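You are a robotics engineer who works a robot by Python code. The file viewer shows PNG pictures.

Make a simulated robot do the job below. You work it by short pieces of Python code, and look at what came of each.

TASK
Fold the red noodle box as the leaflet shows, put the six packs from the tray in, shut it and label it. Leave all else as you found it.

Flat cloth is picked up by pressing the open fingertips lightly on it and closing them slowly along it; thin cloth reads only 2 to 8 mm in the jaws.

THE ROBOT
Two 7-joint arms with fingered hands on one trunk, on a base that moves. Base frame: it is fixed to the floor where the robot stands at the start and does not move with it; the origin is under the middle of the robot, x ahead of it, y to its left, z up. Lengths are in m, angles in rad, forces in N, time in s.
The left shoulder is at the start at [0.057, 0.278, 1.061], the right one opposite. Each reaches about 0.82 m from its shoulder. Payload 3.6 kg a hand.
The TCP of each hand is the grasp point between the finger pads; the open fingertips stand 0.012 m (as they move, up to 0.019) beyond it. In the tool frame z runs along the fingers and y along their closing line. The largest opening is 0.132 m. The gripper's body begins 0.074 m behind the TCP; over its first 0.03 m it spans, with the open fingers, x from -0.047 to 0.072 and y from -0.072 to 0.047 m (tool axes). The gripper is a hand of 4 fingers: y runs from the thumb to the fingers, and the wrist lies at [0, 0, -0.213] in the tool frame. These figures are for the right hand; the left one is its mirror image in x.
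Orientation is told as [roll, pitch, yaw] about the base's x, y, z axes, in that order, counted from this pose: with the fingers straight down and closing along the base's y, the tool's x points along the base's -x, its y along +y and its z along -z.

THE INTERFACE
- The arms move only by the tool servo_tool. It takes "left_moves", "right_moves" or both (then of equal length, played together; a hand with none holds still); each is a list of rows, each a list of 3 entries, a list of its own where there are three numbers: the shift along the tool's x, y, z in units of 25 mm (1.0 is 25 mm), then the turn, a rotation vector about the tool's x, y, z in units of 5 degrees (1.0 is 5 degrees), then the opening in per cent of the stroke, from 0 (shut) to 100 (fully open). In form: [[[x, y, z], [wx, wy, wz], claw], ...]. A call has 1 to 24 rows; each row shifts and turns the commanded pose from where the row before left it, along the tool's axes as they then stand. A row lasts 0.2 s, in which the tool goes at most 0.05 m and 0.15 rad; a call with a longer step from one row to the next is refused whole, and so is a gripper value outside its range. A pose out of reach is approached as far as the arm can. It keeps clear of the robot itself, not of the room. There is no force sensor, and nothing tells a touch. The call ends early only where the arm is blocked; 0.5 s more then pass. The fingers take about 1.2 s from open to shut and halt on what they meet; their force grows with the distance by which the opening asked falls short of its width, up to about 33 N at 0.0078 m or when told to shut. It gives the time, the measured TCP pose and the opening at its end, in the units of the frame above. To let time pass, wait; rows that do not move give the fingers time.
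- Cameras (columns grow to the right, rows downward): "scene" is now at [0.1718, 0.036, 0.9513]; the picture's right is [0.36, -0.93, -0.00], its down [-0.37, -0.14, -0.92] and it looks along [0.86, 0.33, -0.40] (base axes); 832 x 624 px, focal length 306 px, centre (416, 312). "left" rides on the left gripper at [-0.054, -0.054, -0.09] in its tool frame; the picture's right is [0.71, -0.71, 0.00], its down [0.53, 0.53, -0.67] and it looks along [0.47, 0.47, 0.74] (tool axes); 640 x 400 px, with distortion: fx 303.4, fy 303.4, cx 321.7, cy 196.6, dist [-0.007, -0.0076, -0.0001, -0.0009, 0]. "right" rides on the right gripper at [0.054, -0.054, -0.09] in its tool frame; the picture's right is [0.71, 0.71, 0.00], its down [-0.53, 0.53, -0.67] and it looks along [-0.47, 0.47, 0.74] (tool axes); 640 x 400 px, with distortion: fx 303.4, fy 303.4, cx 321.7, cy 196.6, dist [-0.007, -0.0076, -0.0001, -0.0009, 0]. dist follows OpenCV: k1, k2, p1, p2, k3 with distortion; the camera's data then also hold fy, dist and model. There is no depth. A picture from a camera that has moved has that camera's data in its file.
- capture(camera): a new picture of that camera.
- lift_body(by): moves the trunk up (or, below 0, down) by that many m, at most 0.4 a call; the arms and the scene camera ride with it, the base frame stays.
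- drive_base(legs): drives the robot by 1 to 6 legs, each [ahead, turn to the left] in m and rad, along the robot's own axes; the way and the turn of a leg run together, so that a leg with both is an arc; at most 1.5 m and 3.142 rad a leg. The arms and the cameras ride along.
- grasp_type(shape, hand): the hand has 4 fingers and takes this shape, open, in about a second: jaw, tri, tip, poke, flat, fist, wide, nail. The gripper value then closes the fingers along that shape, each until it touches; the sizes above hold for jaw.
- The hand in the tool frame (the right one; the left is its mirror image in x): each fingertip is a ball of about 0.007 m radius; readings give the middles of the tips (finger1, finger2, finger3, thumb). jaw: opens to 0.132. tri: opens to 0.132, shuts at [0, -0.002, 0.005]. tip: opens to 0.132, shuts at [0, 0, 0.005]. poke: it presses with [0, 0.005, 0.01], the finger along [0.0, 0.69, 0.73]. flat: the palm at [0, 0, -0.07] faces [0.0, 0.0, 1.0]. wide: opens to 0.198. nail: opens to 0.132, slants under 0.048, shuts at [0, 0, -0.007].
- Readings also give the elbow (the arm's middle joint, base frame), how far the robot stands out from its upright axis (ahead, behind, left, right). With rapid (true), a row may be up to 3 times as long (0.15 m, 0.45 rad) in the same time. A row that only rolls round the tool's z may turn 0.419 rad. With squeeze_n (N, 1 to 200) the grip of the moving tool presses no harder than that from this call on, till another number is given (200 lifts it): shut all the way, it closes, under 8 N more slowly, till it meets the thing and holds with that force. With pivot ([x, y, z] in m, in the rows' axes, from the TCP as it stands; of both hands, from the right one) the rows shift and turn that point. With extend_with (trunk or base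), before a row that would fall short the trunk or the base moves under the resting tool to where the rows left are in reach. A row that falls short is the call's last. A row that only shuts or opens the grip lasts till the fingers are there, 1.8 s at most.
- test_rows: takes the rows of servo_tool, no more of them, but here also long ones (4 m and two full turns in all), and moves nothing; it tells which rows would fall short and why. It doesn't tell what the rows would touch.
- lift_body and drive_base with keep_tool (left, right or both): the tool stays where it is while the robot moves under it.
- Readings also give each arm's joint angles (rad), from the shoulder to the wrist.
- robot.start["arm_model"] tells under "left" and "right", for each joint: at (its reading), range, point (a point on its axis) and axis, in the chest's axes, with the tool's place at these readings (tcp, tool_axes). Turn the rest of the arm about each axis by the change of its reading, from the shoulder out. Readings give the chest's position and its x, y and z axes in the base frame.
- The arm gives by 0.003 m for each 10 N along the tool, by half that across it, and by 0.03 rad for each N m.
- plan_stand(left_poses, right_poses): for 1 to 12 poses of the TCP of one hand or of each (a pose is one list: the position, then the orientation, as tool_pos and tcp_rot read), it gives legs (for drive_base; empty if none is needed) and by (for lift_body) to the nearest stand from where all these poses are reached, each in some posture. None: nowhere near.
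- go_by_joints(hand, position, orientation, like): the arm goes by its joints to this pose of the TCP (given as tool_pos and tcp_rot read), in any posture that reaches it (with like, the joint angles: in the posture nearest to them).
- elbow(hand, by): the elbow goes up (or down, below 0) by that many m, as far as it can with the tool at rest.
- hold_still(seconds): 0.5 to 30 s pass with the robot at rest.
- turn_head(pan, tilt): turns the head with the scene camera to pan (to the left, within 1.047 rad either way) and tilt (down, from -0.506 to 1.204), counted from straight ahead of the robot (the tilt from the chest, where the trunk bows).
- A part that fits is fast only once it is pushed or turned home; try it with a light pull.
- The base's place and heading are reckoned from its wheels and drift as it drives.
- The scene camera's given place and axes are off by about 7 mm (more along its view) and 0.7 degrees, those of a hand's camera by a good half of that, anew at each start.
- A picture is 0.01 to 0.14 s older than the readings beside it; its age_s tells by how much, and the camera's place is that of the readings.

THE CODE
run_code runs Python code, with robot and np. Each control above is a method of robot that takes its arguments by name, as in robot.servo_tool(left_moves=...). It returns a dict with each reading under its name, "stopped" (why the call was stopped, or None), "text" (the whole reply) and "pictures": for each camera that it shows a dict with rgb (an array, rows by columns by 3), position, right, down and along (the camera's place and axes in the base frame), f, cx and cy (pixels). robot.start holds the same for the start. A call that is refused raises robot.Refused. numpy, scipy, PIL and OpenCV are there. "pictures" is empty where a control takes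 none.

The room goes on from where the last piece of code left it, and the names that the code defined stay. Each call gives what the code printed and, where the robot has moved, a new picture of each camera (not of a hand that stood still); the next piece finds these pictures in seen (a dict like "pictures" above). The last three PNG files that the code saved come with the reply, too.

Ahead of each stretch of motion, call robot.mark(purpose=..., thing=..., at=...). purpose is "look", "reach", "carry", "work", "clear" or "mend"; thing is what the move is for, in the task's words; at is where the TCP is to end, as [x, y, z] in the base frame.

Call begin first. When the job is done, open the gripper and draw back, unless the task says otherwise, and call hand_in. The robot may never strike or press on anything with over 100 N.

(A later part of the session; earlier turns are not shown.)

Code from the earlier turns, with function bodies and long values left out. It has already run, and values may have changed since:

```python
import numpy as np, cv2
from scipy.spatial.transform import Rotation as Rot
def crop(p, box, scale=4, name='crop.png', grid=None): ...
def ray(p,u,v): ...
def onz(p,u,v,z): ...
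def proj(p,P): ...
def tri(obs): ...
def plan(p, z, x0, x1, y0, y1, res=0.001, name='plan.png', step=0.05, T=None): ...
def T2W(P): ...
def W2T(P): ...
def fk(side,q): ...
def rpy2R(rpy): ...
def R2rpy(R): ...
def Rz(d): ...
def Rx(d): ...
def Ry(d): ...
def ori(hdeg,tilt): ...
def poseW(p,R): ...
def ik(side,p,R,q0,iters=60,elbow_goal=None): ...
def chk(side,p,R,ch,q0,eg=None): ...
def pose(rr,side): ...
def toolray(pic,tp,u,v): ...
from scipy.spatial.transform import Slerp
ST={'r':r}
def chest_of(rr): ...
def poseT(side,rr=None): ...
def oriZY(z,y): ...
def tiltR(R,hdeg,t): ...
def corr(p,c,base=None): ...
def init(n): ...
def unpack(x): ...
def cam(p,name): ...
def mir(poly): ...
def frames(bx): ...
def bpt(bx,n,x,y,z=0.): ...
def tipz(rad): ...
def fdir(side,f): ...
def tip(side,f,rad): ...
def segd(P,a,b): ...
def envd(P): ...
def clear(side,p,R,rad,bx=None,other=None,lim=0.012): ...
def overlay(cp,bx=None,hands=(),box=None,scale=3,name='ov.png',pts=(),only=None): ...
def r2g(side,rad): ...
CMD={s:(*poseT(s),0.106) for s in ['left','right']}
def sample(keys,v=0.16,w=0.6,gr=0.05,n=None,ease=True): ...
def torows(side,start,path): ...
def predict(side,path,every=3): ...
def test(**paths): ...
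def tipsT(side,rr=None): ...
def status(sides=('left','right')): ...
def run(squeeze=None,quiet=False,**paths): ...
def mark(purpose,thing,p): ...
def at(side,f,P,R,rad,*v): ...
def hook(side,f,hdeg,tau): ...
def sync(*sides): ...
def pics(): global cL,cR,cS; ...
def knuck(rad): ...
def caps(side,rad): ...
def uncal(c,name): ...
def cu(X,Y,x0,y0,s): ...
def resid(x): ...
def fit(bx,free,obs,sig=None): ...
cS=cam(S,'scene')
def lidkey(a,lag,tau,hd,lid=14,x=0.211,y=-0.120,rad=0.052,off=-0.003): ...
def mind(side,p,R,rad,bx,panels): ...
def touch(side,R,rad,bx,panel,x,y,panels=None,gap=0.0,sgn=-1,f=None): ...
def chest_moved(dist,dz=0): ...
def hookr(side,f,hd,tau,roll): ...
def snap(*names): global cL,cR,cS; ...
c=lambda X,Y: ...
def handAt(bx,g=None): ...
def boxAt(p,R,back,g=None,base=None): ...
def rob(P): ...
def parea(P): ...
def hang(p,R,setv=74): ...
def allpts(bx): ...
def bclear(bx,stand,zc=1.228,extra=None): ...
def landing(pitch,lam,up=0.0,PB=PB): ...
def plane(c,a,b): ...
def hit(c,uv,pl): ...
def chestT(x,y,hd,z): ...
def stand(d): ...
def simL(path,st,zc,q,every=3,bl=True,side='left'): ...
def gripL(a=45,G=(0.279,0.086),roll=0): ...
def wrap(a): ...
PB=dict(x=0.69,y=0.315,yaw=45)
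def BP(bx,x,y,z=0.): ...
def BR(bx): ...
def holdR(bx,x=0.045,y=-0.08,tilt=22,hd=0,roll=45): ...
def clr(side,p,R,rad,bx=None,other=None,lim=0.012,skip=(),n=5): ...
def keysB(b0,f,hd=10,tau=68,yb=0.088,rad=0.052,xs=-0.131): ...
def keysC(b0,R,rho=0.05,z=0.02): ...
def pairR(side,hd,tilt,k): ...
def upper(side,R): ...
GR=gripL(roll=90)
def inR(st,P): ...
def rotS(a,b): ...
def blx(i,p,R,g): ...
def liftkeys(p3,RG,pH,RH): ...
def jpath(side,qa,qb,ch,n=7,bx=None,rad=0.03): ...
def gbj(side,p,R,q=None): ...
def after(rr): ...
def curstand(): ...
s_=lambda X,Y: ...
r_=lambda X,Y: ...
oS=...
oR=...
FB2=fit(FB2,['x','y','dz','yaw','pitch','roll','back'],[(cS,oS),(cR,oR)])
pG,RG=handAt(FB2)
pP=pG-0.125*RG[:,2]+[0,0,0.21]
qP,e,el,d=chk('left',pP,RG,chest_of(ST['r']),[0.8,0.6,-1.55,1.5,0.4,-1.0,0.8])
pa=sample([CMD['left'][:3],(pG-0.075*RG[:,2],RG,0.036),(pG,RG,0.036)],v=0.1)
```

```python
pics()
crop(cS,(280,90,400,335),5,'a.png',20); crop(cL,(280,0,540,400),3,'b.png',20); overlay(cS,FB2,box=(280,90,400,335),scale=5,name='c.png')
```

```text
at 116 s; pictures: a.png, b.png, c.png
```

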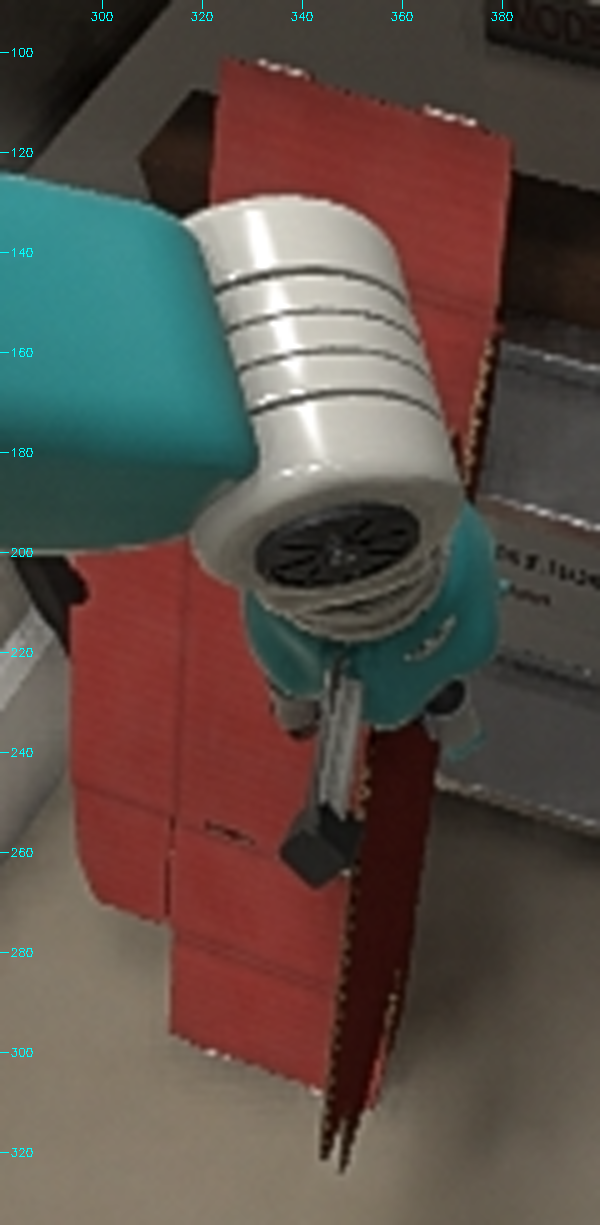

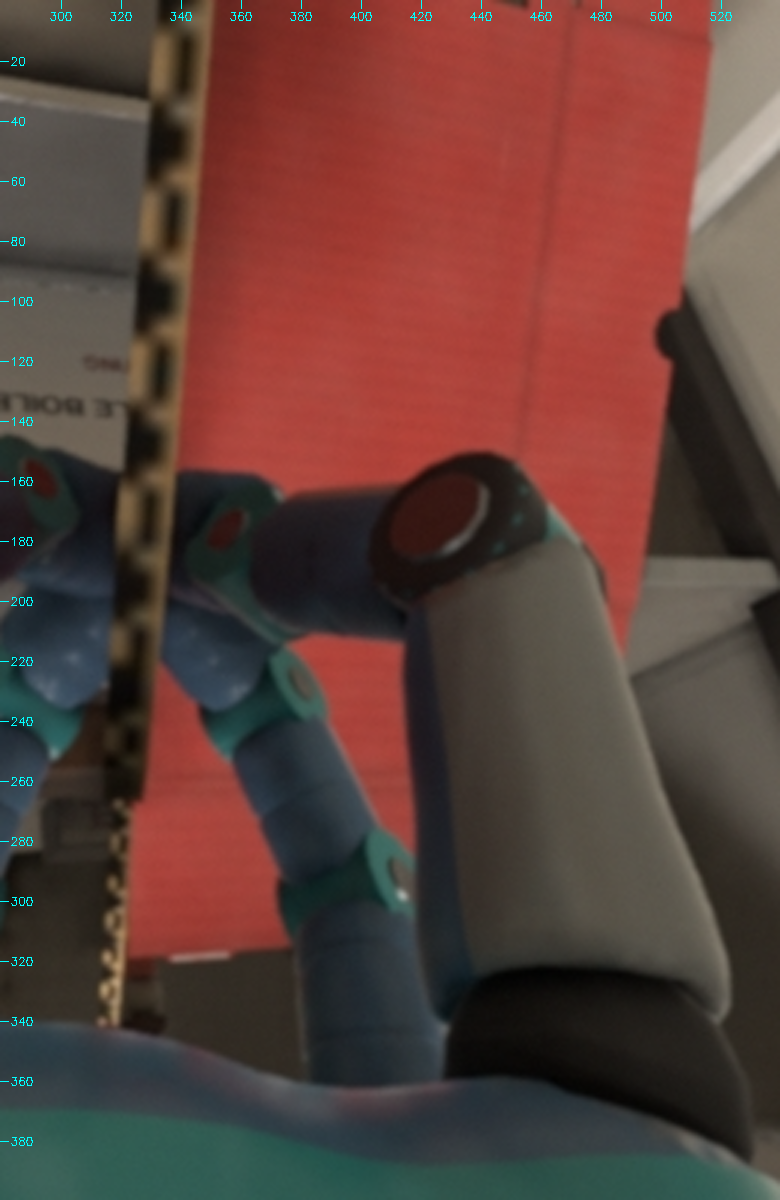

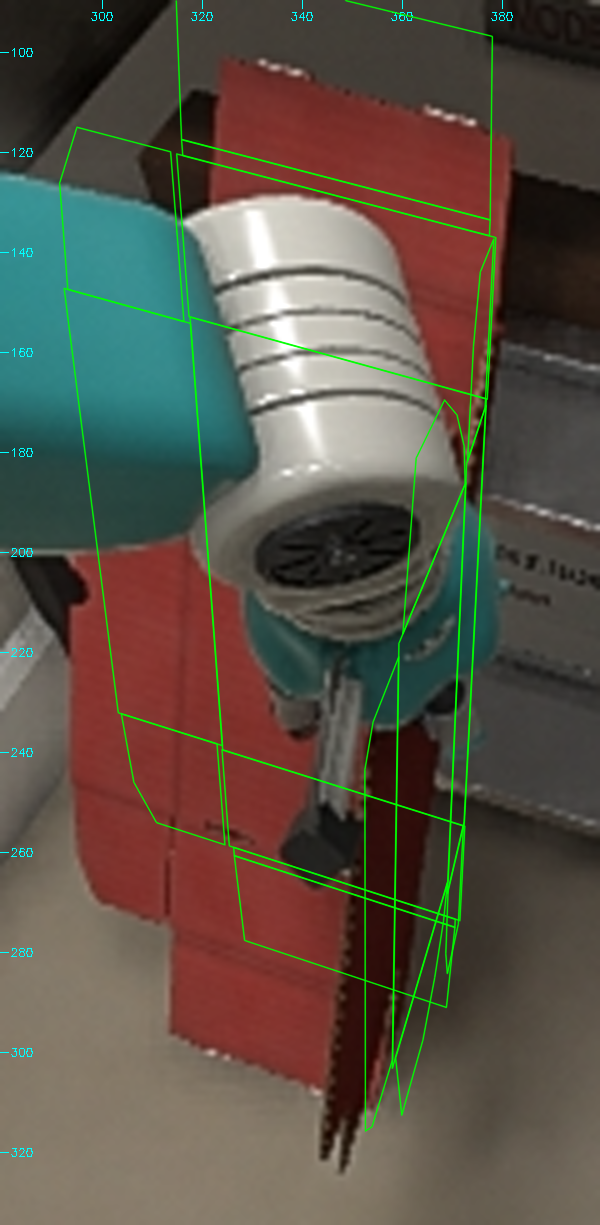

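```python
s_=lambda X,Y: cu(X,Y,280,90,5); l_=lambda X,Y: cu(X,Y,280,0,3)
oS={'LWf':s_(222,58),'LWb':s_(514,140),'RWf':s_(171,1033),'RFe':s_(100,905),('efR',-0.08,-0.187):s_(165,922),'sRf':s_(230,832),('tuck',0.3535,-0.09):s_(325,1163),'Df':s_(344,1173),'RWb':s_(375,1110),('ebL',0.08,0.187):s_(500,325)}
oL={'nL':l_(673,360),'nR':l_(681,310),('base',-0.0785,-0.1162):l_(578,5),('iL',0.0405,0.2605):l_(199,957),'fTR':l_(711,42)}
FB3=fit(FB2,['x','y','dz','yaw','pitch','roll','back'],[(cS,oS),(cL,oL)])
p,R=poseT('left'); Rl,tl=frames(FB3)['lid']; G3=(Rl.T@(p-tl),Rl.T@R); print(G3,GR)
overlay(cS,FB3,box=(280,90,400,335),scale=5,name='a.png'); overlay(cL,FB3,box=(280,0,540,400),scale=3,name='b.png')
print(bclear(FB3,curstand(),1.02))
```

```text
{'x': 0.512, 'y': 0.3519, 'dz': -0.6213, 'yaw': -92.5793, 'pitch': 1.0045, 'roll': 56.9618, 'back': 69.6497, 'lid': 1.9482} res [ 1.2 -1.2  0.9 -0.1  0.9 -2.   0.1 -2.5  0.6 -0.6  0.7 -0.5 -0.2 -0.   0.2  0.5  0.2 -1.1  0.3  0.1 -0.6  0.1 -0.7 -1.2  2.  -1.3  1.6  0.   1.3  0. ]
(array([0.278, 0.092, 0.004]), array([[-0.431, -0.39 , -0.814],
       [ 0.519,  0.63 , -0.577],
       [ 0.738, -0.671, -0.069]])) (array([0.283, 0.09 , 0.   ]), array([[-0.5  , -0.5  , -0.707],
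       [ 0.5  ,  0.5  , -0.707],
       [ 0.707, -0.707,  0.   ]]))
sh0.3:-0 floor:2 sh0.6:105 wall:117
at 116 s; pictures: a.png, b.png
```

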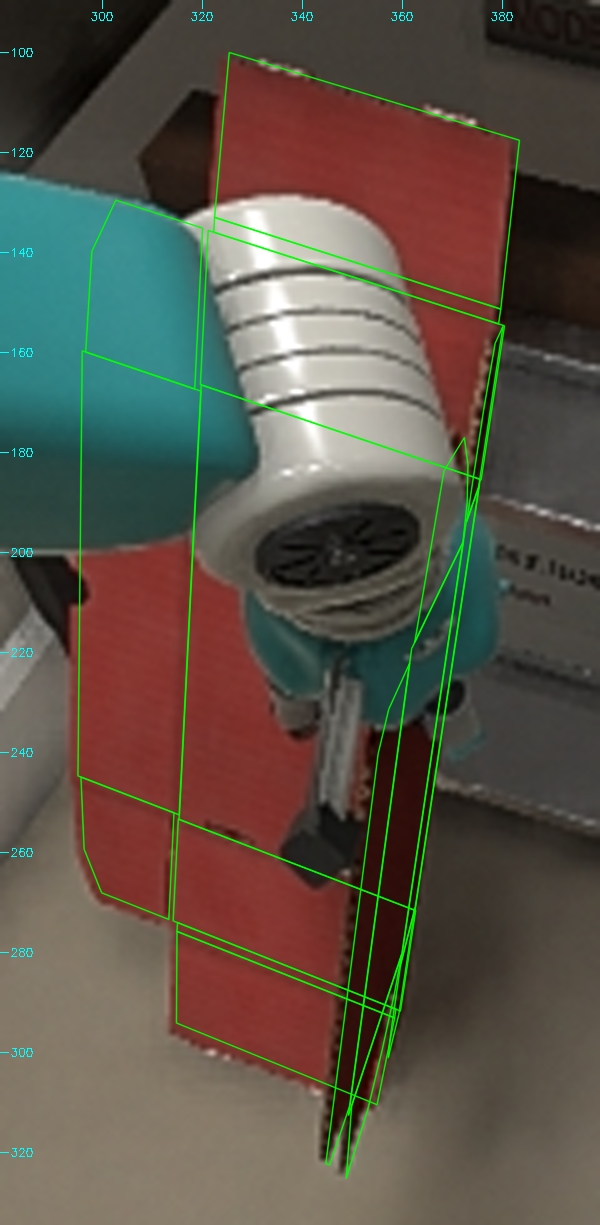

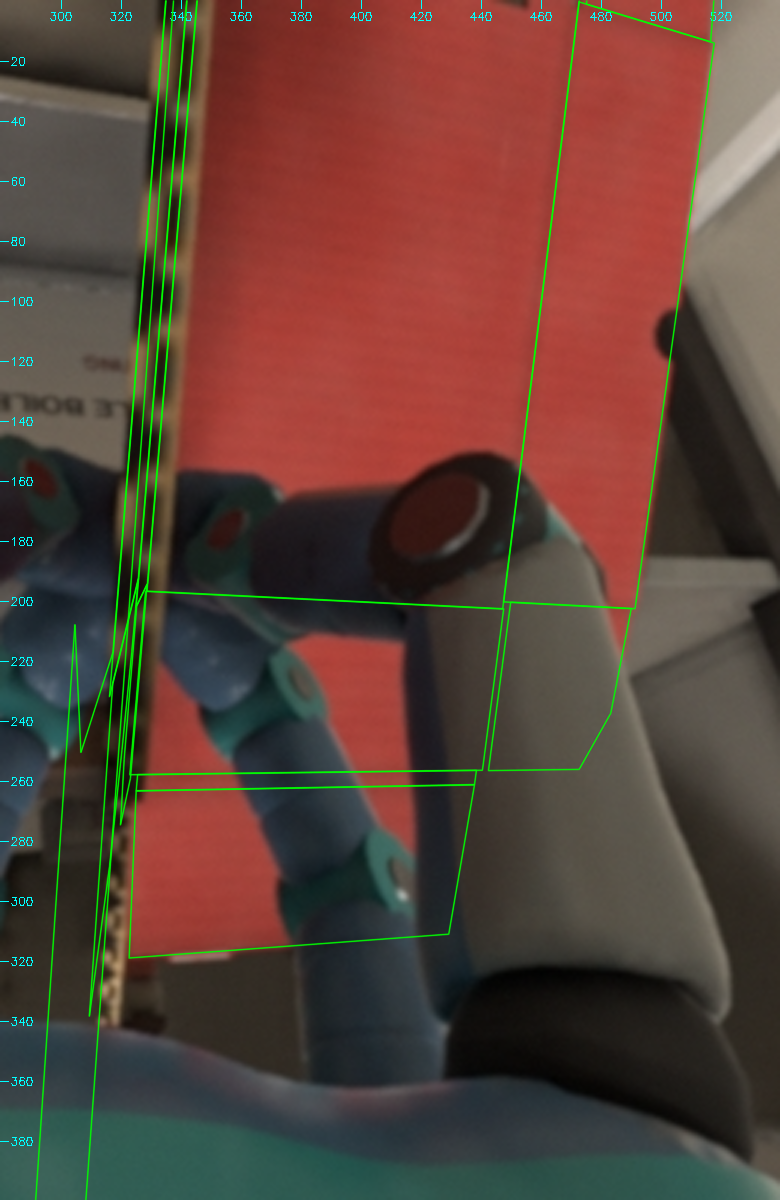

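```python
p0_=CMD['left'][0]; pe=p0_+[-0.145,-0.01,0.06]
pa=sample([(p0_,RG,0.007),(p0_+[-0.03,0,0.022],RG,0.007),(pe,RG,0.007)],v=0.1)
print(test(left=pa))
mark('mend','red noodle box (fallen blank): draw it out from under the shelf',pe)
run(left=pa); print(np.array(ST['r']['left_fingertips']))
```

```text
every row is in reach
left fingertips at the last pose, as now bent (base frame): [[0.285, 0.139, 0.457], [0.295, 0.138, 0.461], [0.296, 0.15, 0.462], [0.284, 0.149, 0.458]]
left p [0.25  0.204 0.462] dev mm [-0.5 -0.2  2.4] rot dev deg [-0.09  0.01 -0.07] open 0.0219 elbow [0.016 0.386 0.753] q [ 0.32  0.58 -1.1   1.73  0.02 -1.3   0.55]
[[-0.006  0.     0.001]
 [-0.001  0.007  0.001]
 [ 0.009  0.001  0.001]
 [-0.    -0.008 -0.001]]
at 118 s; pictures: scene, left
```

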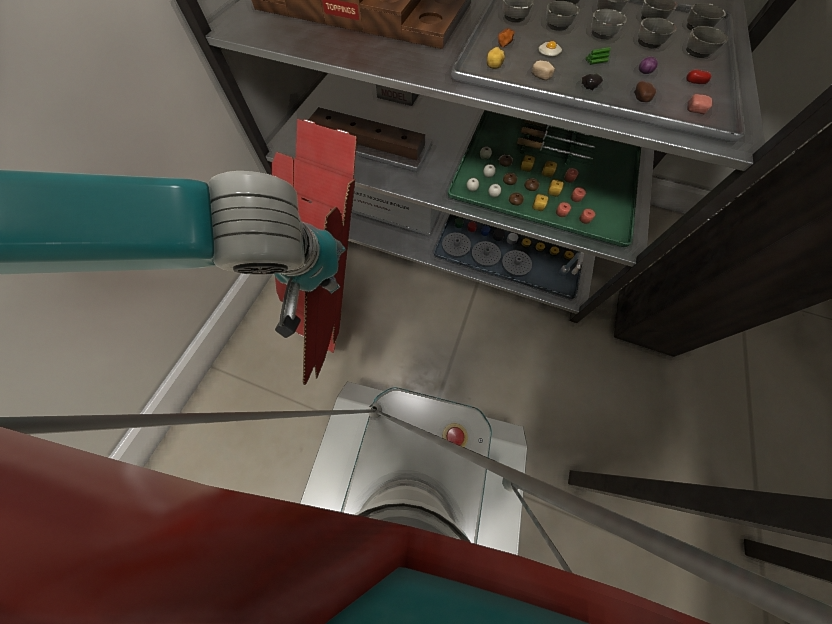

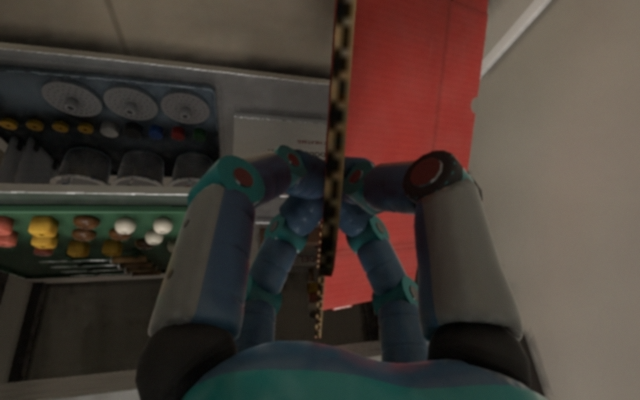

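```python
pics()
GR=G3; p,R=poseT('left'); hb=hang(p,R); print(hb)
overlay(cS,hb,box=(260,110,380,390),scale=4.5,name='a.png'); crop(cS,(260,110,380,390),4.5,'b.png',20); crop(cL,(280,0,540,400),3,'c.png',20)
```

```text
{'x': np.float64(0.3804993815559029), 'y': np.float64(0.3359466444348154), 'dz': np.float64(-0.5679508818504576), 'yaw': np.float64(-102.61340574422118), 'pitch': np.float64(-5.598772021659373), 'roll': np.float64(57.41969646852052), 'back': np.float64(59.71347321651989)}
at 118 s; pictures: a.png, b.png, c.png
```

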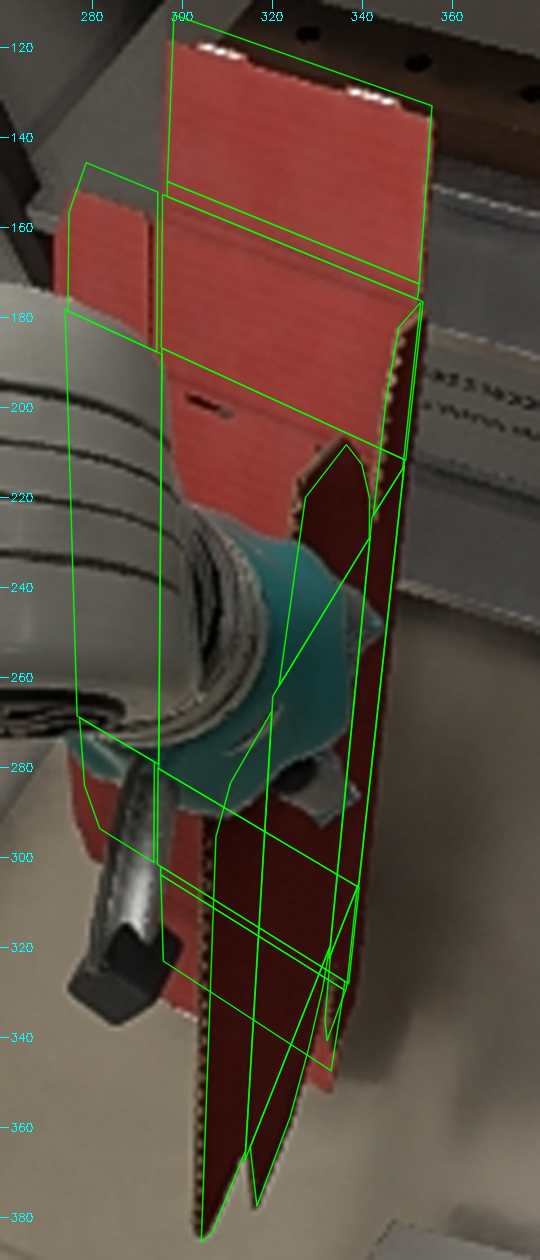

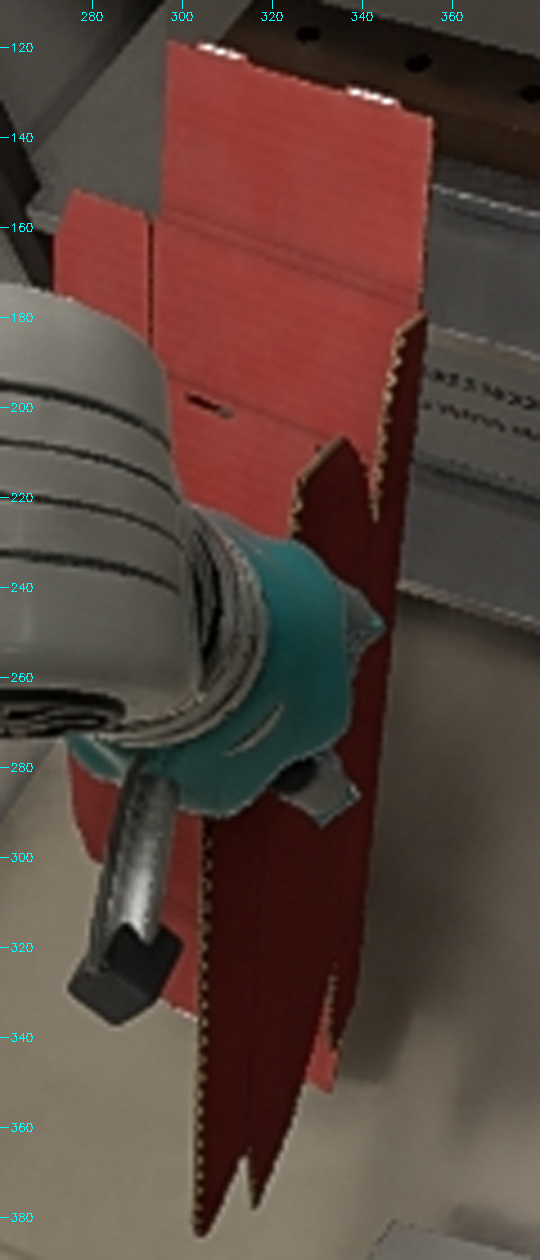

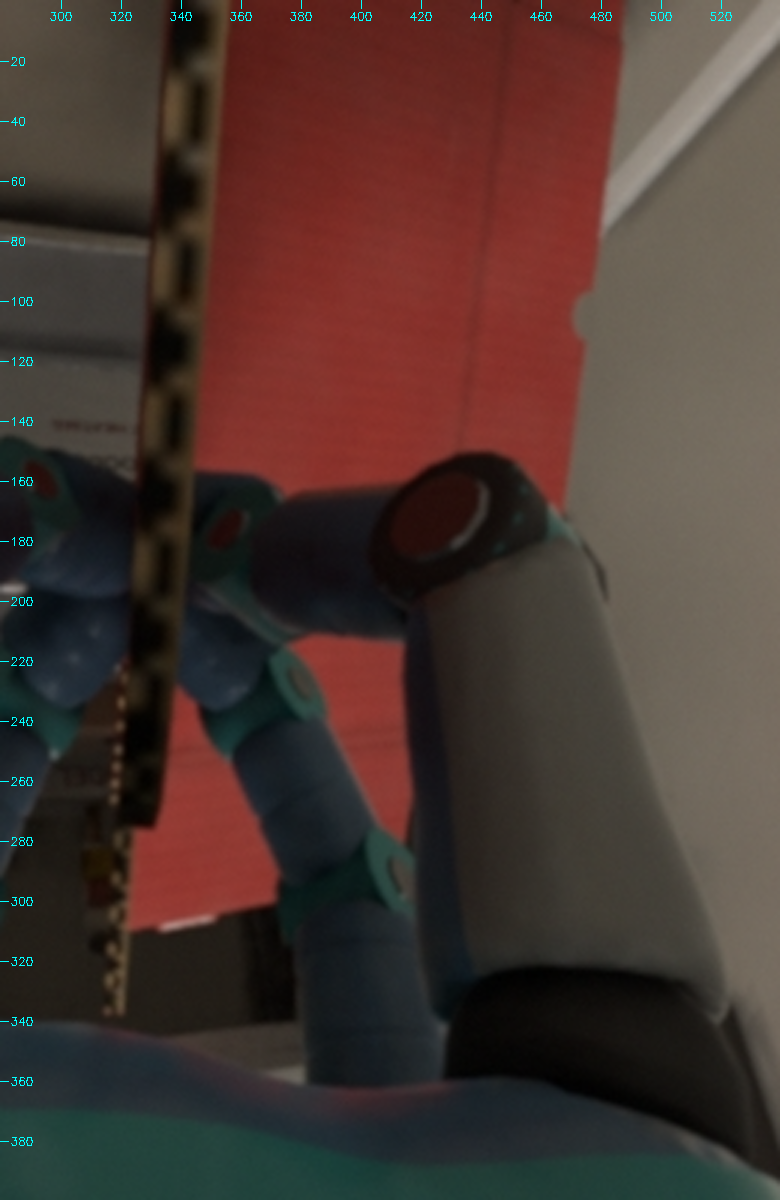

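```python
s_=lambda X,Y: cu(X,Y,260,110,4.5); l_=lambda X,Y: cu(X,Y,280,0,3)
oS={'LWf':s_(166,41),'LWb':s_(434,119),'LFe':s_(76,189),('efL',-0.08,0.187):s_(148,213),'sLf':s_(210,405),('tuck',0.3535,-0.09):s_(200,1234),'Df':s_(255,1209),'RWb':s_(331,1093),('ebL',0.08,0.187):s_(425,313),'DLf2':s_(298,480)}
oL={'nL':l_(586,342),'nR':l_(592,292),('iL',0.0405,0.2605):l_(188,922),'fTR':l_(623,35)}
FB4=fit(dict(hb,lid=1.0),['x','y','dz','yaw','pitch','roll','back'],[(cS,oS),(cL,oL)])
p,R=poseT('left'); Rl,tl=frames(FB4)['lid']; G4=(Rl.T@(p-tl),Rl.T@R); print(G4); GR=G4
print('hang model',hang(p,R)['back'])
lam=128; pH,RH=handAt(landing(65,lam,0.05,PB)); print(pH,'wrist',pH-0.213*RH[:,2],hang(pH,RH)['pitch'])
pWs,RWs=poseT('right'); pWs=pWs+[0,0,0.21]; wWs=pWs-0.213*RWs[:,2]; S1=curstand()
p3=p+[0,0,0.21]
for s in np.linspace(0,0.21,4): print(bclear(hang(p+[0,0,s],R),S1,1.02+s))
path=sample(liftkeys(p3,R,pH,RH))
q=simL(path,S1,1.23,np.array([0.6,0.65,-1.6,1.7,0.25,-1.1,0.9]),2,bl=blx)
```

```text
{'x': 0.3756, 'y': 0.3338, 'dz': -0.5755, 'yaw': -99.6619, 'pitch': -5.7381, 'roll': 55.9394, 'back': 62.8307, 'lid': 1.0} res [ 0.5  0.1 -0.4  0.7  0.7  0.2  1.1  0.7  0.9  0.6 -1.4  0.7  0.7  0.1  2.  -1.1 -0.5  0.3 10.3 -8.   0.3 -0.2  0.5 -0.2  1.7  0.5  0.5  2.9]
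(array([0.284, 0.092, 0.001]), array([[-0.391, -0.389, -0.834],
       [ 0.545,  0.632, -0.551],
       [ 0.741, -0.67 , -0.035]]))
hang model 59.394046109487206
[0.498 0.253 1.254] wrist [0.334 0.255 1.389] -65.18982055701606
floor:39 sh0.6:81 fend:87 sh0.3:95
sh0.6:30 fend:99 floor:109 sh0.3:134
sh0.6:52 fend:124 wall:146 col:166
sh0.6:74 table:129 wall:146 col:166
0 [0.252 0.2   0.687] [ 0.64  0.65 -1.56  1.73  0.26 -1.25  0.94] m6 0.76 e0.000 d0.43 [0.1  0.4  1.03] sh0.6:82 table:114 wall:151 col:162
2 [0.261 0.187 0.744] [ 0.7   0.7  -1.49  1.91  0.33 -1.38  0.97] m4 0.61 e0.000 d0.40 [0.11 0.41 1.05] table:62 sh0.6:113 col:150 wall:159
4 [0.271 0.175 0.805] [ 0.76  0.74 -1.41  2.06  0.43 -1.5   1.01] m4 0.45 e0.000 d0.36 [0.12 0.42 1.06] table:26 col:140 sh0.6:144 wall:165
6 [0.28  0.164 0.865] [ 0.83  0.76 -1.3   2.18  0.55 -1.62  1.06] m4 0.33 e0.000 d0.33 [0.14 0.42 1.09] table:30 col:136 wall:168 sh0.6:175
8 [0.289 0.157 0.927] [ 0.89  0.77 -1.17  2.27  0.68 -1.72  1.14] m4 0.24 e0.000 d0.31 [0.15 0.42 1.11] table:66 col:134 head:152 wall:166
10 [0.296 0.15  0.993] [ 0.96  0.77 -1.01  2.34  0.83 -1.82  1.26] m4 0.18 e0.000 d0.29 [0.16 0.42 1.13] table:105 head:122 col:139 wall:166
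12 [0.304 0.144 1.058] [ 1.04  0.76 -0.84  2.36  0.98 -1.91  1.4 ] m6 0.10 e0.000 d0.28 [0.18 0.41 1.15] head:104 table:136 col:153 wall:167
14 [0.313 0.141 1.118] [ 1.13  0.74 -0.7   2.33  1.1  -1.98  1.52] m6 0.03 e0.000 d0.29 [0.19 0.4  1.18] head:106 table:143 rhand:147 wall:171
16 [0.325 0.141 1.169] [ 1.23  0.77 -0.62  2.28  1.19 -1.98  1.67] m6 0.03 e0.000 d0.30 [0.2  0.4  1.21] rhand:90 table:124 head:142 tray:147
18 [0.341 0.148 1.221] [ 1.3   0.79 -0.54  2.21  1.22 -1.98  1.82] m6 0.03 e0.000 d0.32 [0.2  0.4  1.24] rhand:47 table:83 tray:98 packs:118
20 [0.362 0.162 1.265] [ 1.35  0.81 -0.48  2.13  1.2  -1.97  1.94] m6 0.03 e0.000 d0.34 [0.2  0.4  1.25] table:61 rhand:68 tray:75 packs:88
22 [0.388 0.179 1.285] [ 1.34  0.82 -0.44  2.06  1.12 -1.94  2.05] m6 0.07 e0.000 d0.36 [0.2  0.41 1.25] packs:50 table:54 tray:57 rhand:139
24 [0.429 0.205 1.28 ] [ 1.28  0.84 -0.43  1.98  1.   -1.84  2.1 ] m6 0.17 e0.000 d0.38 [0.19 0.42 1.23] packs:28 tray:36 table:52 wall:181
26 [0.483 0.242 1.262] [ 1.2   0.83 -0.43  1.84  0.87 -1.69  2.11] m6 0.32 e0.000 d0.41 [0.19 0.42 1.21] packs:44 tray:47 table:53 leaflet:144
27 [0.498 0.253 1.254] [ 1.18  0.83 -0.43  1.79  0.84 -1.64  2.12] m6 0.37 e0.000 d0.42 [0.18 0.42 1.21] packs:49 tray:49 table:51 leaflet:121
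at 118 s; pictures: none, as the robot has not moved
```

```python
mark('mend','red noodle box (fallen blank): carry it back to the table',pH)
after(robot.lift_body(by=0.21))
ST['r']=robot.turn_head(pan=0.35,tilt=0.6)
p3,R3=CMD['left'][:2]
def liftkeys(p3,RG,pH,RH):
    sl=Slerp([0,1],Rot.from_matrix([RG,RH]))
    return [(p3,RG,0.007),(np.array([0.265,0.16,0.88]),sl(0.13).as_matrix(),0.007),(np.array([0.325,0.155,1.15]),sl(0.48).as_matrix(),0.007),(np.array([0.395,0.19,1.285]),sl(0.84).as_matrix(),0.007),(pH,RH,0.007)]
path=sample(liftkeys(p3,R3,pH,RH),v=0.17); print(len(path))
q=simL(path,S1,ST['r']['chest position'][2],np.array(ST['r']['left_joint angles']),2,bl=blx); print(test(left=path))
```

```text
stopped None stand (-0.0667, -0.0519, 0.1135) chest z 1.2307
left p [0.249 0.204 0.669] dev mm [0. 0. 0.] rot dev deg [0. 0. 0.] open 0.0219 elbow [-0.041  0.341  0.94 ] q [ 0.09  0.41 -0.84  1.66 -0.08 -1.26  0.26]
right p [ 0.352 -0.185  1.118] dev mm [0. 0. 0.] rot dev deg [0. 0. 0.] open 0.014 elbow [ 0.274 -0.483  1.226] q [ 1.21  0.96 -0.78  2.28 -1.8   1.78  2.04]
26
0 [0.249 0.199 0.685] [ 0.08  0.42 -0.83  1.72 -0.07 -1.31  0.26] m6 0.69 e0.000 d0.44 [-0.05  0.34  0.94] sh0.6:84 table:116 wall:152 col:160
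2 [0.252 0.182 0.748] [ 0.09  0.41 -0.78  1.92 -0.04 -1.5   0.27] m6 0.50 e0.000 d0.39 [-0.04  0.34  0.94] table:66 sh0.6:125 col:138 wall:162
4 [0.258 0.167 0.813] [ 0.12  0.36 -0.72  2.1  -0.01 -1.71  0.29] m6 0.30 e0.000 d0.35 [-0.03  0.33  0.94] table:42 col:123 sh0.6:164 wall:168
6 [0.265 0.16  0.879] [ 0.19  0.31 -0.65  2.23  0.03 -1.92  0.31] m6 0.09 e0.000 d0.32 [-0.    0.31  0.94] table:58 col:119 head:165 wall:167
7 [0.269 0.159 0.913] [ 0.25  0.29 -0.6   2.3   0.08 -1.98  0.39] m6 0.03 e0.012 d0.30 [0.02 0.31 0.94] table:81 col:119 head:146 wall:162
8 [0.275 0.158 0.947] [ 0.52  0.55 -0.76  2.35  0.44 -1.98  0.86] m6 0.03 e0.008 d0.28 [0.08 0.38 1.  ] table:104 col:123 head:130 wall:158
10 [0.289 0.156 1.018] [ 0.8   0.69 -0.77  2.41  0.77 -1.98  1.26] m6 0.03 e0.000 d0.27 [0.14 0.41 1.08] head:109 table:135 col:142 wall:155
12 [0.305 0.155 1.085] [ 0.98  0.74 -0.68  2.39  0.98 -1.98  1.48] m6 0.03 e0.000 d0.27 [0.17 0.41 1.14] head:109 table:140 wall:155 rhand:173
14 [0.323 0.155 1.143] [ 1.11  0.77 -0.59  2.33  1.1  -1.98  1.63] m6 0.03 e0.000 d0.29 [0.19 0.41 1.18] rhand:108 table:121 head:143 tray:144
16 [0.34  0.158 1.198] [ 1.2   0.79 -0.52  2.26  1.16 -1.98  1.8 ] m6 0.03 e0.000 d0.31 [0.19 0.41 1.21] rhand:65 table:71 tray:90 packs:114
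18 [0.359 0.169 1.25 ] [ 1.29  0.81 -0.45  2.17  1.17 -1.98  1.94] m6 0.03 e0.000 d0.33 [0.2  0.41 1.23] table:54 tray:68 rhand:73 packs:81
20 [0.384 0.184 1.282] [ 1.31  0.82 -0.41  2.09  1.1  -1.96  2.05] m6 0.05 e0.000 d0.35 [0.2  0.41 1.24] packs:50 table:54 tray:56 rhand:143
22 [0.423 0.206 1.282] [ 1.26  0.82 -0.4   2.    0.98 -1.87  2.11] m6 0.13 e0.000 d0.37 [0.19 0.41 1.23] packs:32 tray:40 table:56 wall:181
24 [0.481 0.242 1.263] [ 1.19  0.81 -0.4   1.85  0.85 -1.71  2.11] m6 0.30 e0.000 d0.41 [0.19 0.42 1.21] packs:45 tray:48 table:55 leaflet:145
25 [0.498 0.253 1.254] [ 1.17  0.81 -0.41  1.79  0.82 -1.65  2.11] m6 0.35 e0.000 d0.42 [0.19 0.42 1.2 ] packs:49 tray:49 table:51 leaflet:121
every row is in reach
left fingertips at the last pose, as now bent (base frame): [[0.496, 0.114, 1.28], [0.497, 0.124, 1.276], [0.488, 0.12, 1.268], [0.489, 0.11, 1.274]]
at 122 s; pictures: scene, right, left
```

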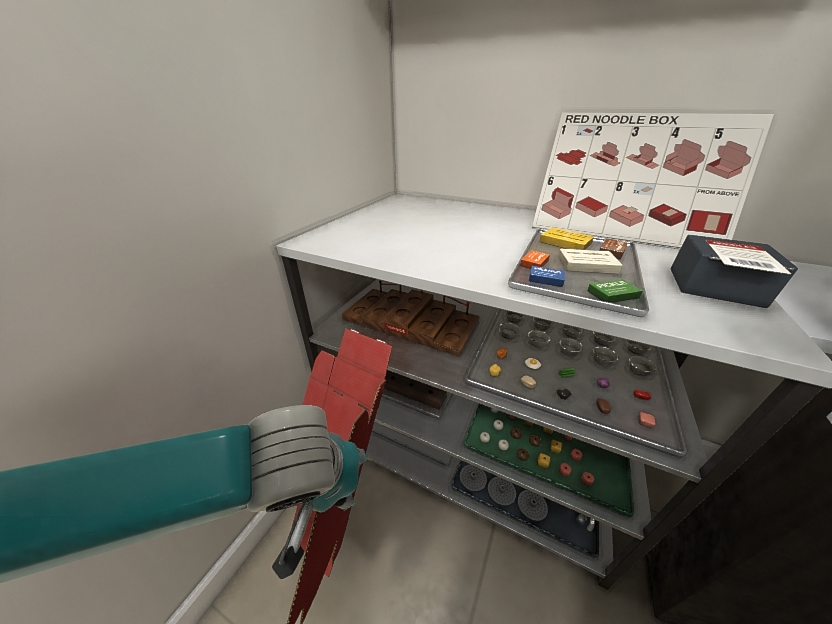

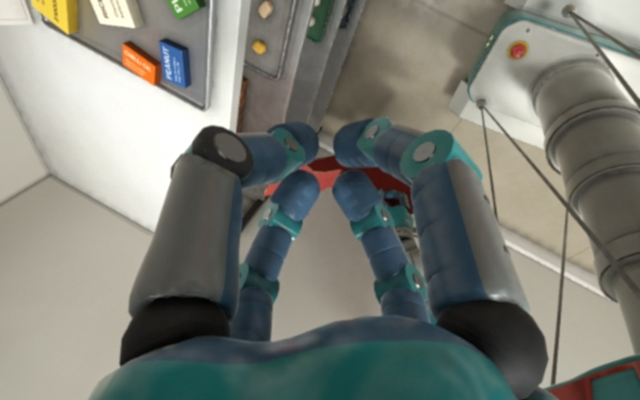

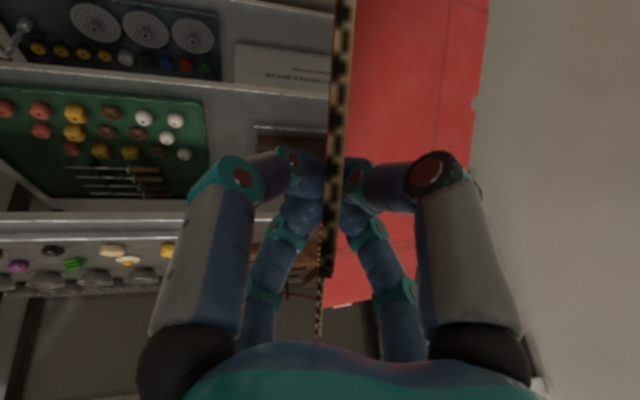

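```python
pH,RH=handAt(landing(65,lam,0.075,PB)); sl=Slerp([0,1],Rot.from_matrix([R3,RH]))
K=[(p3,R3,0.007),(np.array([0.265,0.16,0.88]),sl(0.13).as_matrix(),0.007),(np.array([0.325,0.155,1.16]),sl(0.48).as_matrix(),0.007),(np.array([0.395,0.19,1.305]),sl(0.84).as_matrix(),0.007),(pH,RH,0.007)]
run(left=sample(K[:3],v=0.17))
```

```text
left p [0.327 0.155 1.161] dev mm [ 1.7 -0.2  0.5] rot dev deg [ 0.28 -0.   -0.1 ] open 0.0219 elbow [0.189 0.422 1.225] q [ 1.24  0.88 -0.69  2.31  1.22 -1.87  1.72]
at 127 s; pictures: scene, left
```

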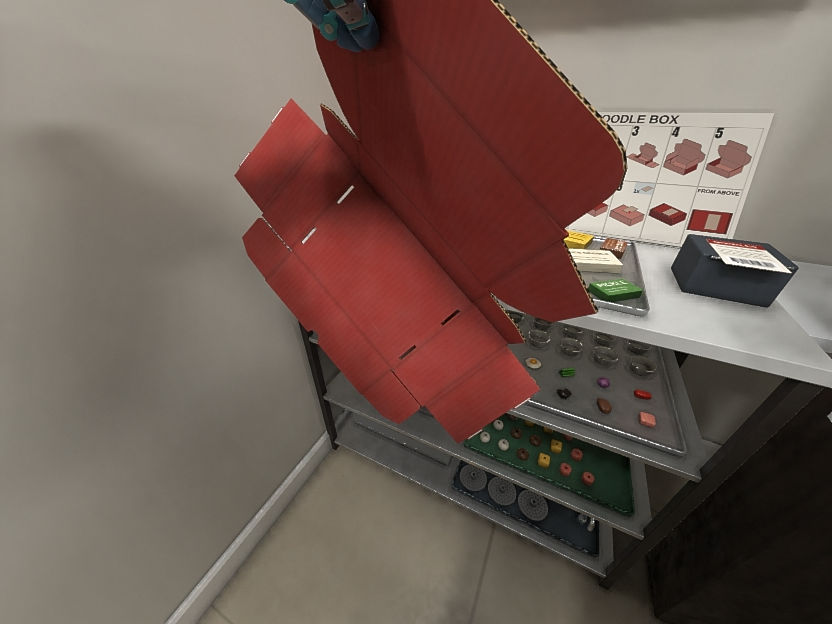

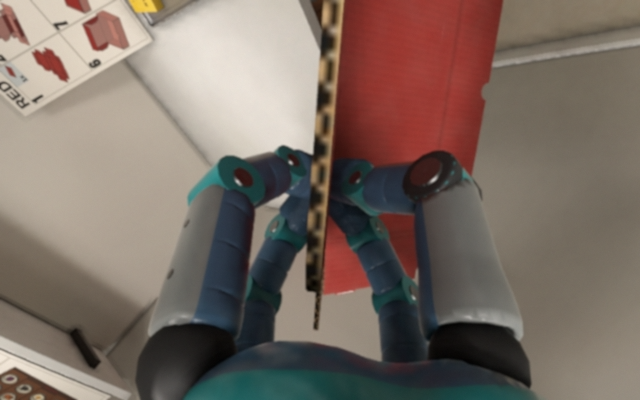

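```python
pics(); p,R=poseT('left'); hb=hang(p,R)
oS={'LWf':(235.5,174.5),'LWb':(291.5,98.5),'RWf':(459.5,443),'RWb':(539.5,388.5),'sLf':(309,235),'sLb':(345.5,194.5),'sRf':(407.5,352.5),'sRb':(450.5,317),'Df':(598,313),'LFe':(243,238),'lTR':(565.5,233)}
FB5=fit(hb,['x','y','dz','yaw','pitch','roll','back','lid'],[(cS,oS)])
Rl,tl=frames(FB5)['lid']; G5=(Rl.T@(p-tl),Rl.T@R); print(G5,hb['back'],np.degrees(Rot.from_matrix(G5[1]@G4[1].T).as_rotvec()))
overlay(cS,FB5,box=(220,0,640,460),scale=2.5,name='a.png',hands=[('left',p,R,0.008)])
```

```text
{'x': 0.4113, 'y': 0.217, 'dz': 0.0764, 'yaw': -55.4236, 'pitch': -43.0542, 'roll': 56.677, 'back': 63.8678, 'lid': -0.9473} res [-0.8  1.4  0.2 -0.9 -1.1  0.2  1.8  0.2 -0.   0.1 -0.1 -0.4  0.3  0.2  0.1  0.5 -1.7 -2.6  0.7 -0.3  0.6  0.7]
(array([0.282, 0.089, 0.001]), array([[-0.372, -0.31 , -0.875],
       [ 0.563,  0.674, -0.478],
       [ 0.738, -0.671, -0.076]])) 64.77892694594993 [ 1.085 -2.091 -4.796]
at 127 s; pictures: a.png
```

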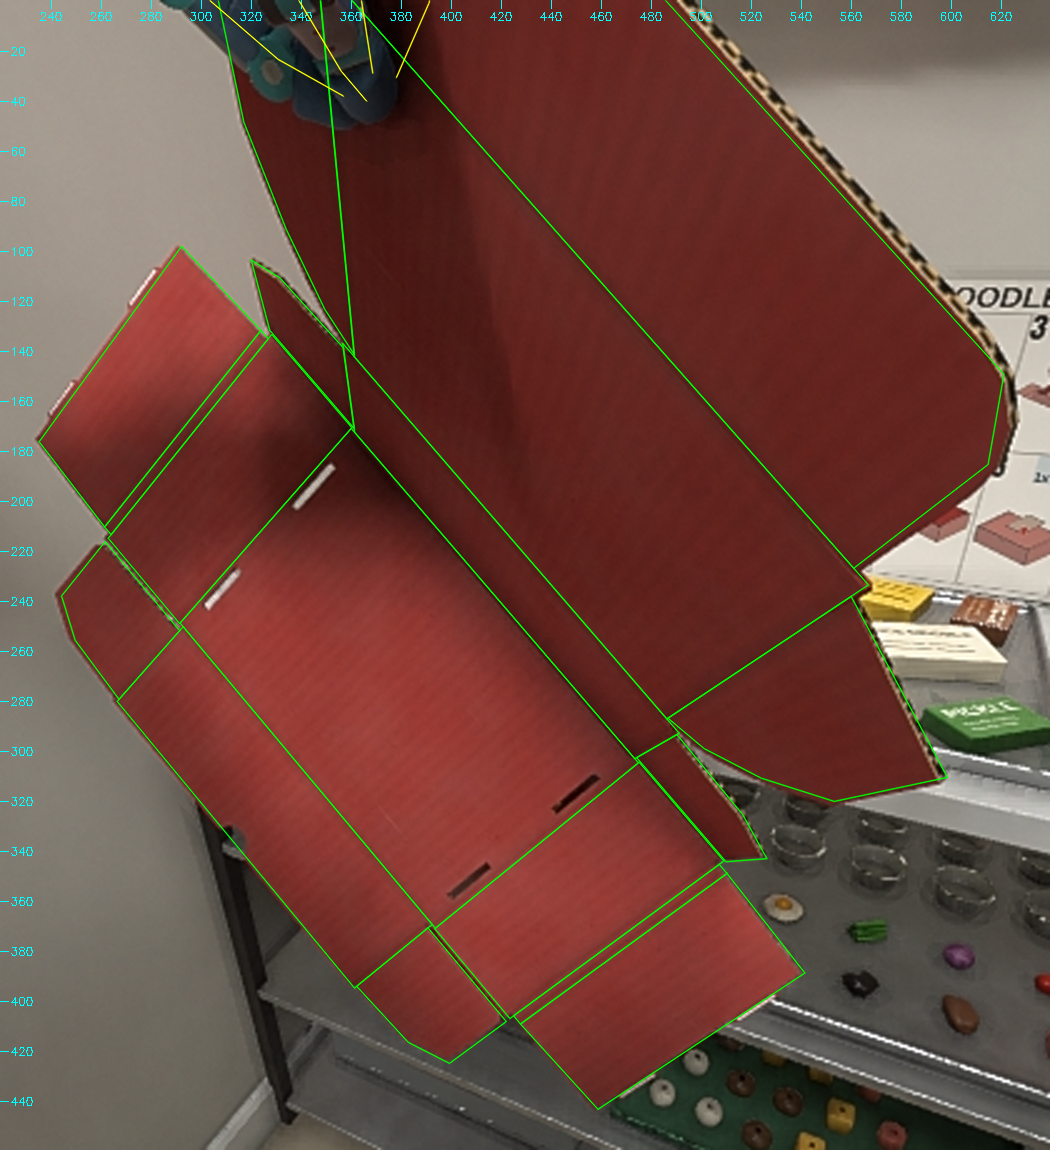

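```python
GR=G5; p3,R3=CMD['left'][:2]
pH,RH=handAt(landing(65,lam,0.06,PB)); sl=Slerp([0,1],Rot.from_matrix([R3,RH]))
K=[(p3,R3,0.007),(np.array([0.385,0.185,1.295]),sl(0.68).as_matrix(),0.007),(pH,RH,0.007)]
path=sample(K,v=0.17); q=simL(path,S1,1.23,np.array(ST['r']['left_joint angles']),1,bl=blx); print(test(left=path))
```

```text
0 [0.325 0.155 1.178] [ 1.26  0.88 -0.65  2.31  1.23 -1.88  1.76] m6 0.12 e0.000 d0.30 [0.18 0.42 1.23] rhand:85 table:138 head:147 wall:158
1 [0.329 0.157 1.208] [ 1.31  0.88 -0.6   2.28  1.27 -1.92  1.84] m6 0.09 e0.000 d0.30 [0.19 0.42 1.25] rhand:54 table:119 tray:139 wall:160
2 [0.335 0.16  1.237] [ 1.36  0.88 -0.57  2.24  1.28 -1.94  1.92] m6 0.07 e0.000 d0.32 [0.19 0.42 1.26] rhand:40 table:109 tray:122 packs:137
3 [0.344 0.164 1.261] [ 1.39  0.88 -0.54  2.19  1.27 -1.96  1.98] m6 0.05 e0.000 d0.33 [0.19 0.42 1.27] rhand:50 table:98 tray:111 packs:124
4 [0.356 0.17  1.279] [ 1.42  0.88 -0.53  2.15  1.24 -1.96  2.04] m6 0.05 e0.000 d0.34 [0.19 0.41 1.28] rhand:78 table:80 tray:94 packs:107
5 [0.369 0.177 1.29 ] [ 1.42  0.88 -0.52  2.11  1.2  -1.95  2.1 ] m6 0.05 e0.000 d0.35 [0.19 0.41 1.28] tray:75 table:76 packs:85 rhand:114
6 [0.382 0.184 1.295] [ 1.42  0.88 -0.52  2.08  1.14 -1.94  2.17] m6 0.07 e0.000 d0.35 [0.19 0.41 1.28] packs:70 table:71 tray:78 rhand:151
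7 [0.4   0.193 1.294] [ 1.4   0.88 -0.53  2.04  1.08 -1.91  2.2 ] m6 0.10 e0.000 d0.36 [0.19 0.42 1.27] tray:60 packs:64 table:65 rhand:181
8 [0.424 0.207 1.291] [ 1.37  0.89 -0.54  1.98  1.02 -1.86  2.2 ] m6 0.15 e0.000 d0.38 [0.19 0.42 1.26] packs:44 tray:52 table:68 wall:183
9 [0.454 0.224 1.283] [ 1.34  0.88 -0.55  1.9   0.95 -1.78  2.2 ] m6 0.22 e0.000 d0.40 [0.19 0.42 1.25] packs:46 tray:55 table:69 wall:173
10 [0.484 0.242 1.271] [ 1.31  0.88 -0.57  1.82  0.88 -1.7   2.2 ] m6 0.30 e0.000 d0.42 [0.19 0.42 1.24] packs:52 tray:57 table:65 leaflet:145
11 [0.501 0.252 1.263] [ 1.29  0.87 -0.57  1.76  0.84 -1.66  2.2 ] m6 0.35 e0.000 d0.43 [0.19 0.42 1.24] packs:56 tray:58 table:61 leaflet:121
every row is in reach
left fingertips at the last pose, as now bent (base frame): [[0.55, 0.131, 1.269], [0.549, 0.141, 1.264], [0.542, 0.136, 1.256], [0.544, 0.127, 1.263]]
at 127 s; pictures: scene
```

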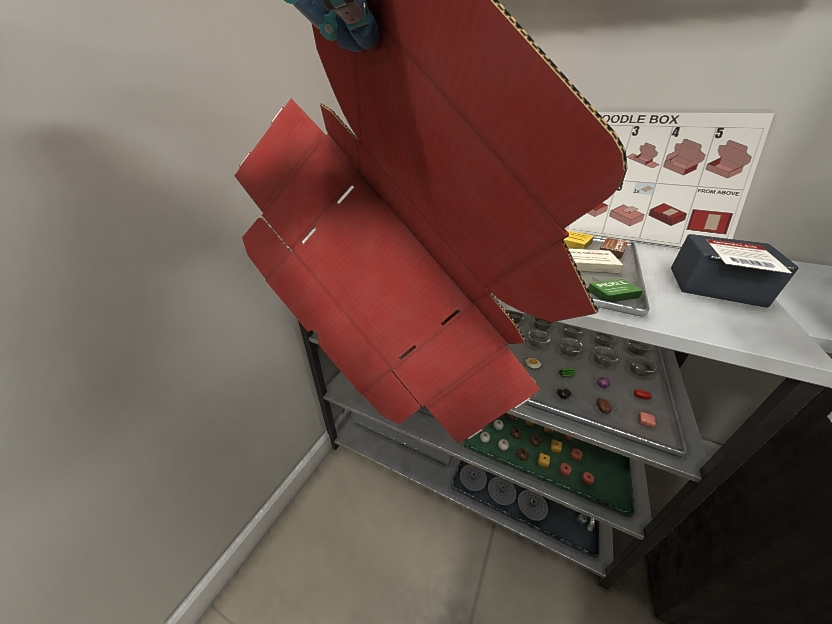

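```python
run(left=path)
pics(); p,R=poseT('left'); hb=hang(p,R); overlay(cS,hb,box=(220,0,640,360),scale=3,name='a.png')
```

```text
left p [0.503 0.253 1.263] dev mm [2.5 0.9 0.2] rot dev deg [0.22 0.12 0.07] open 0.0222 elbow [0.176 0.439 1.283] q [ 1.42  1.   -0.81  1.77  0.99 -1.51  2.32]
at 130 s; pictures: scene, left, a.png
```

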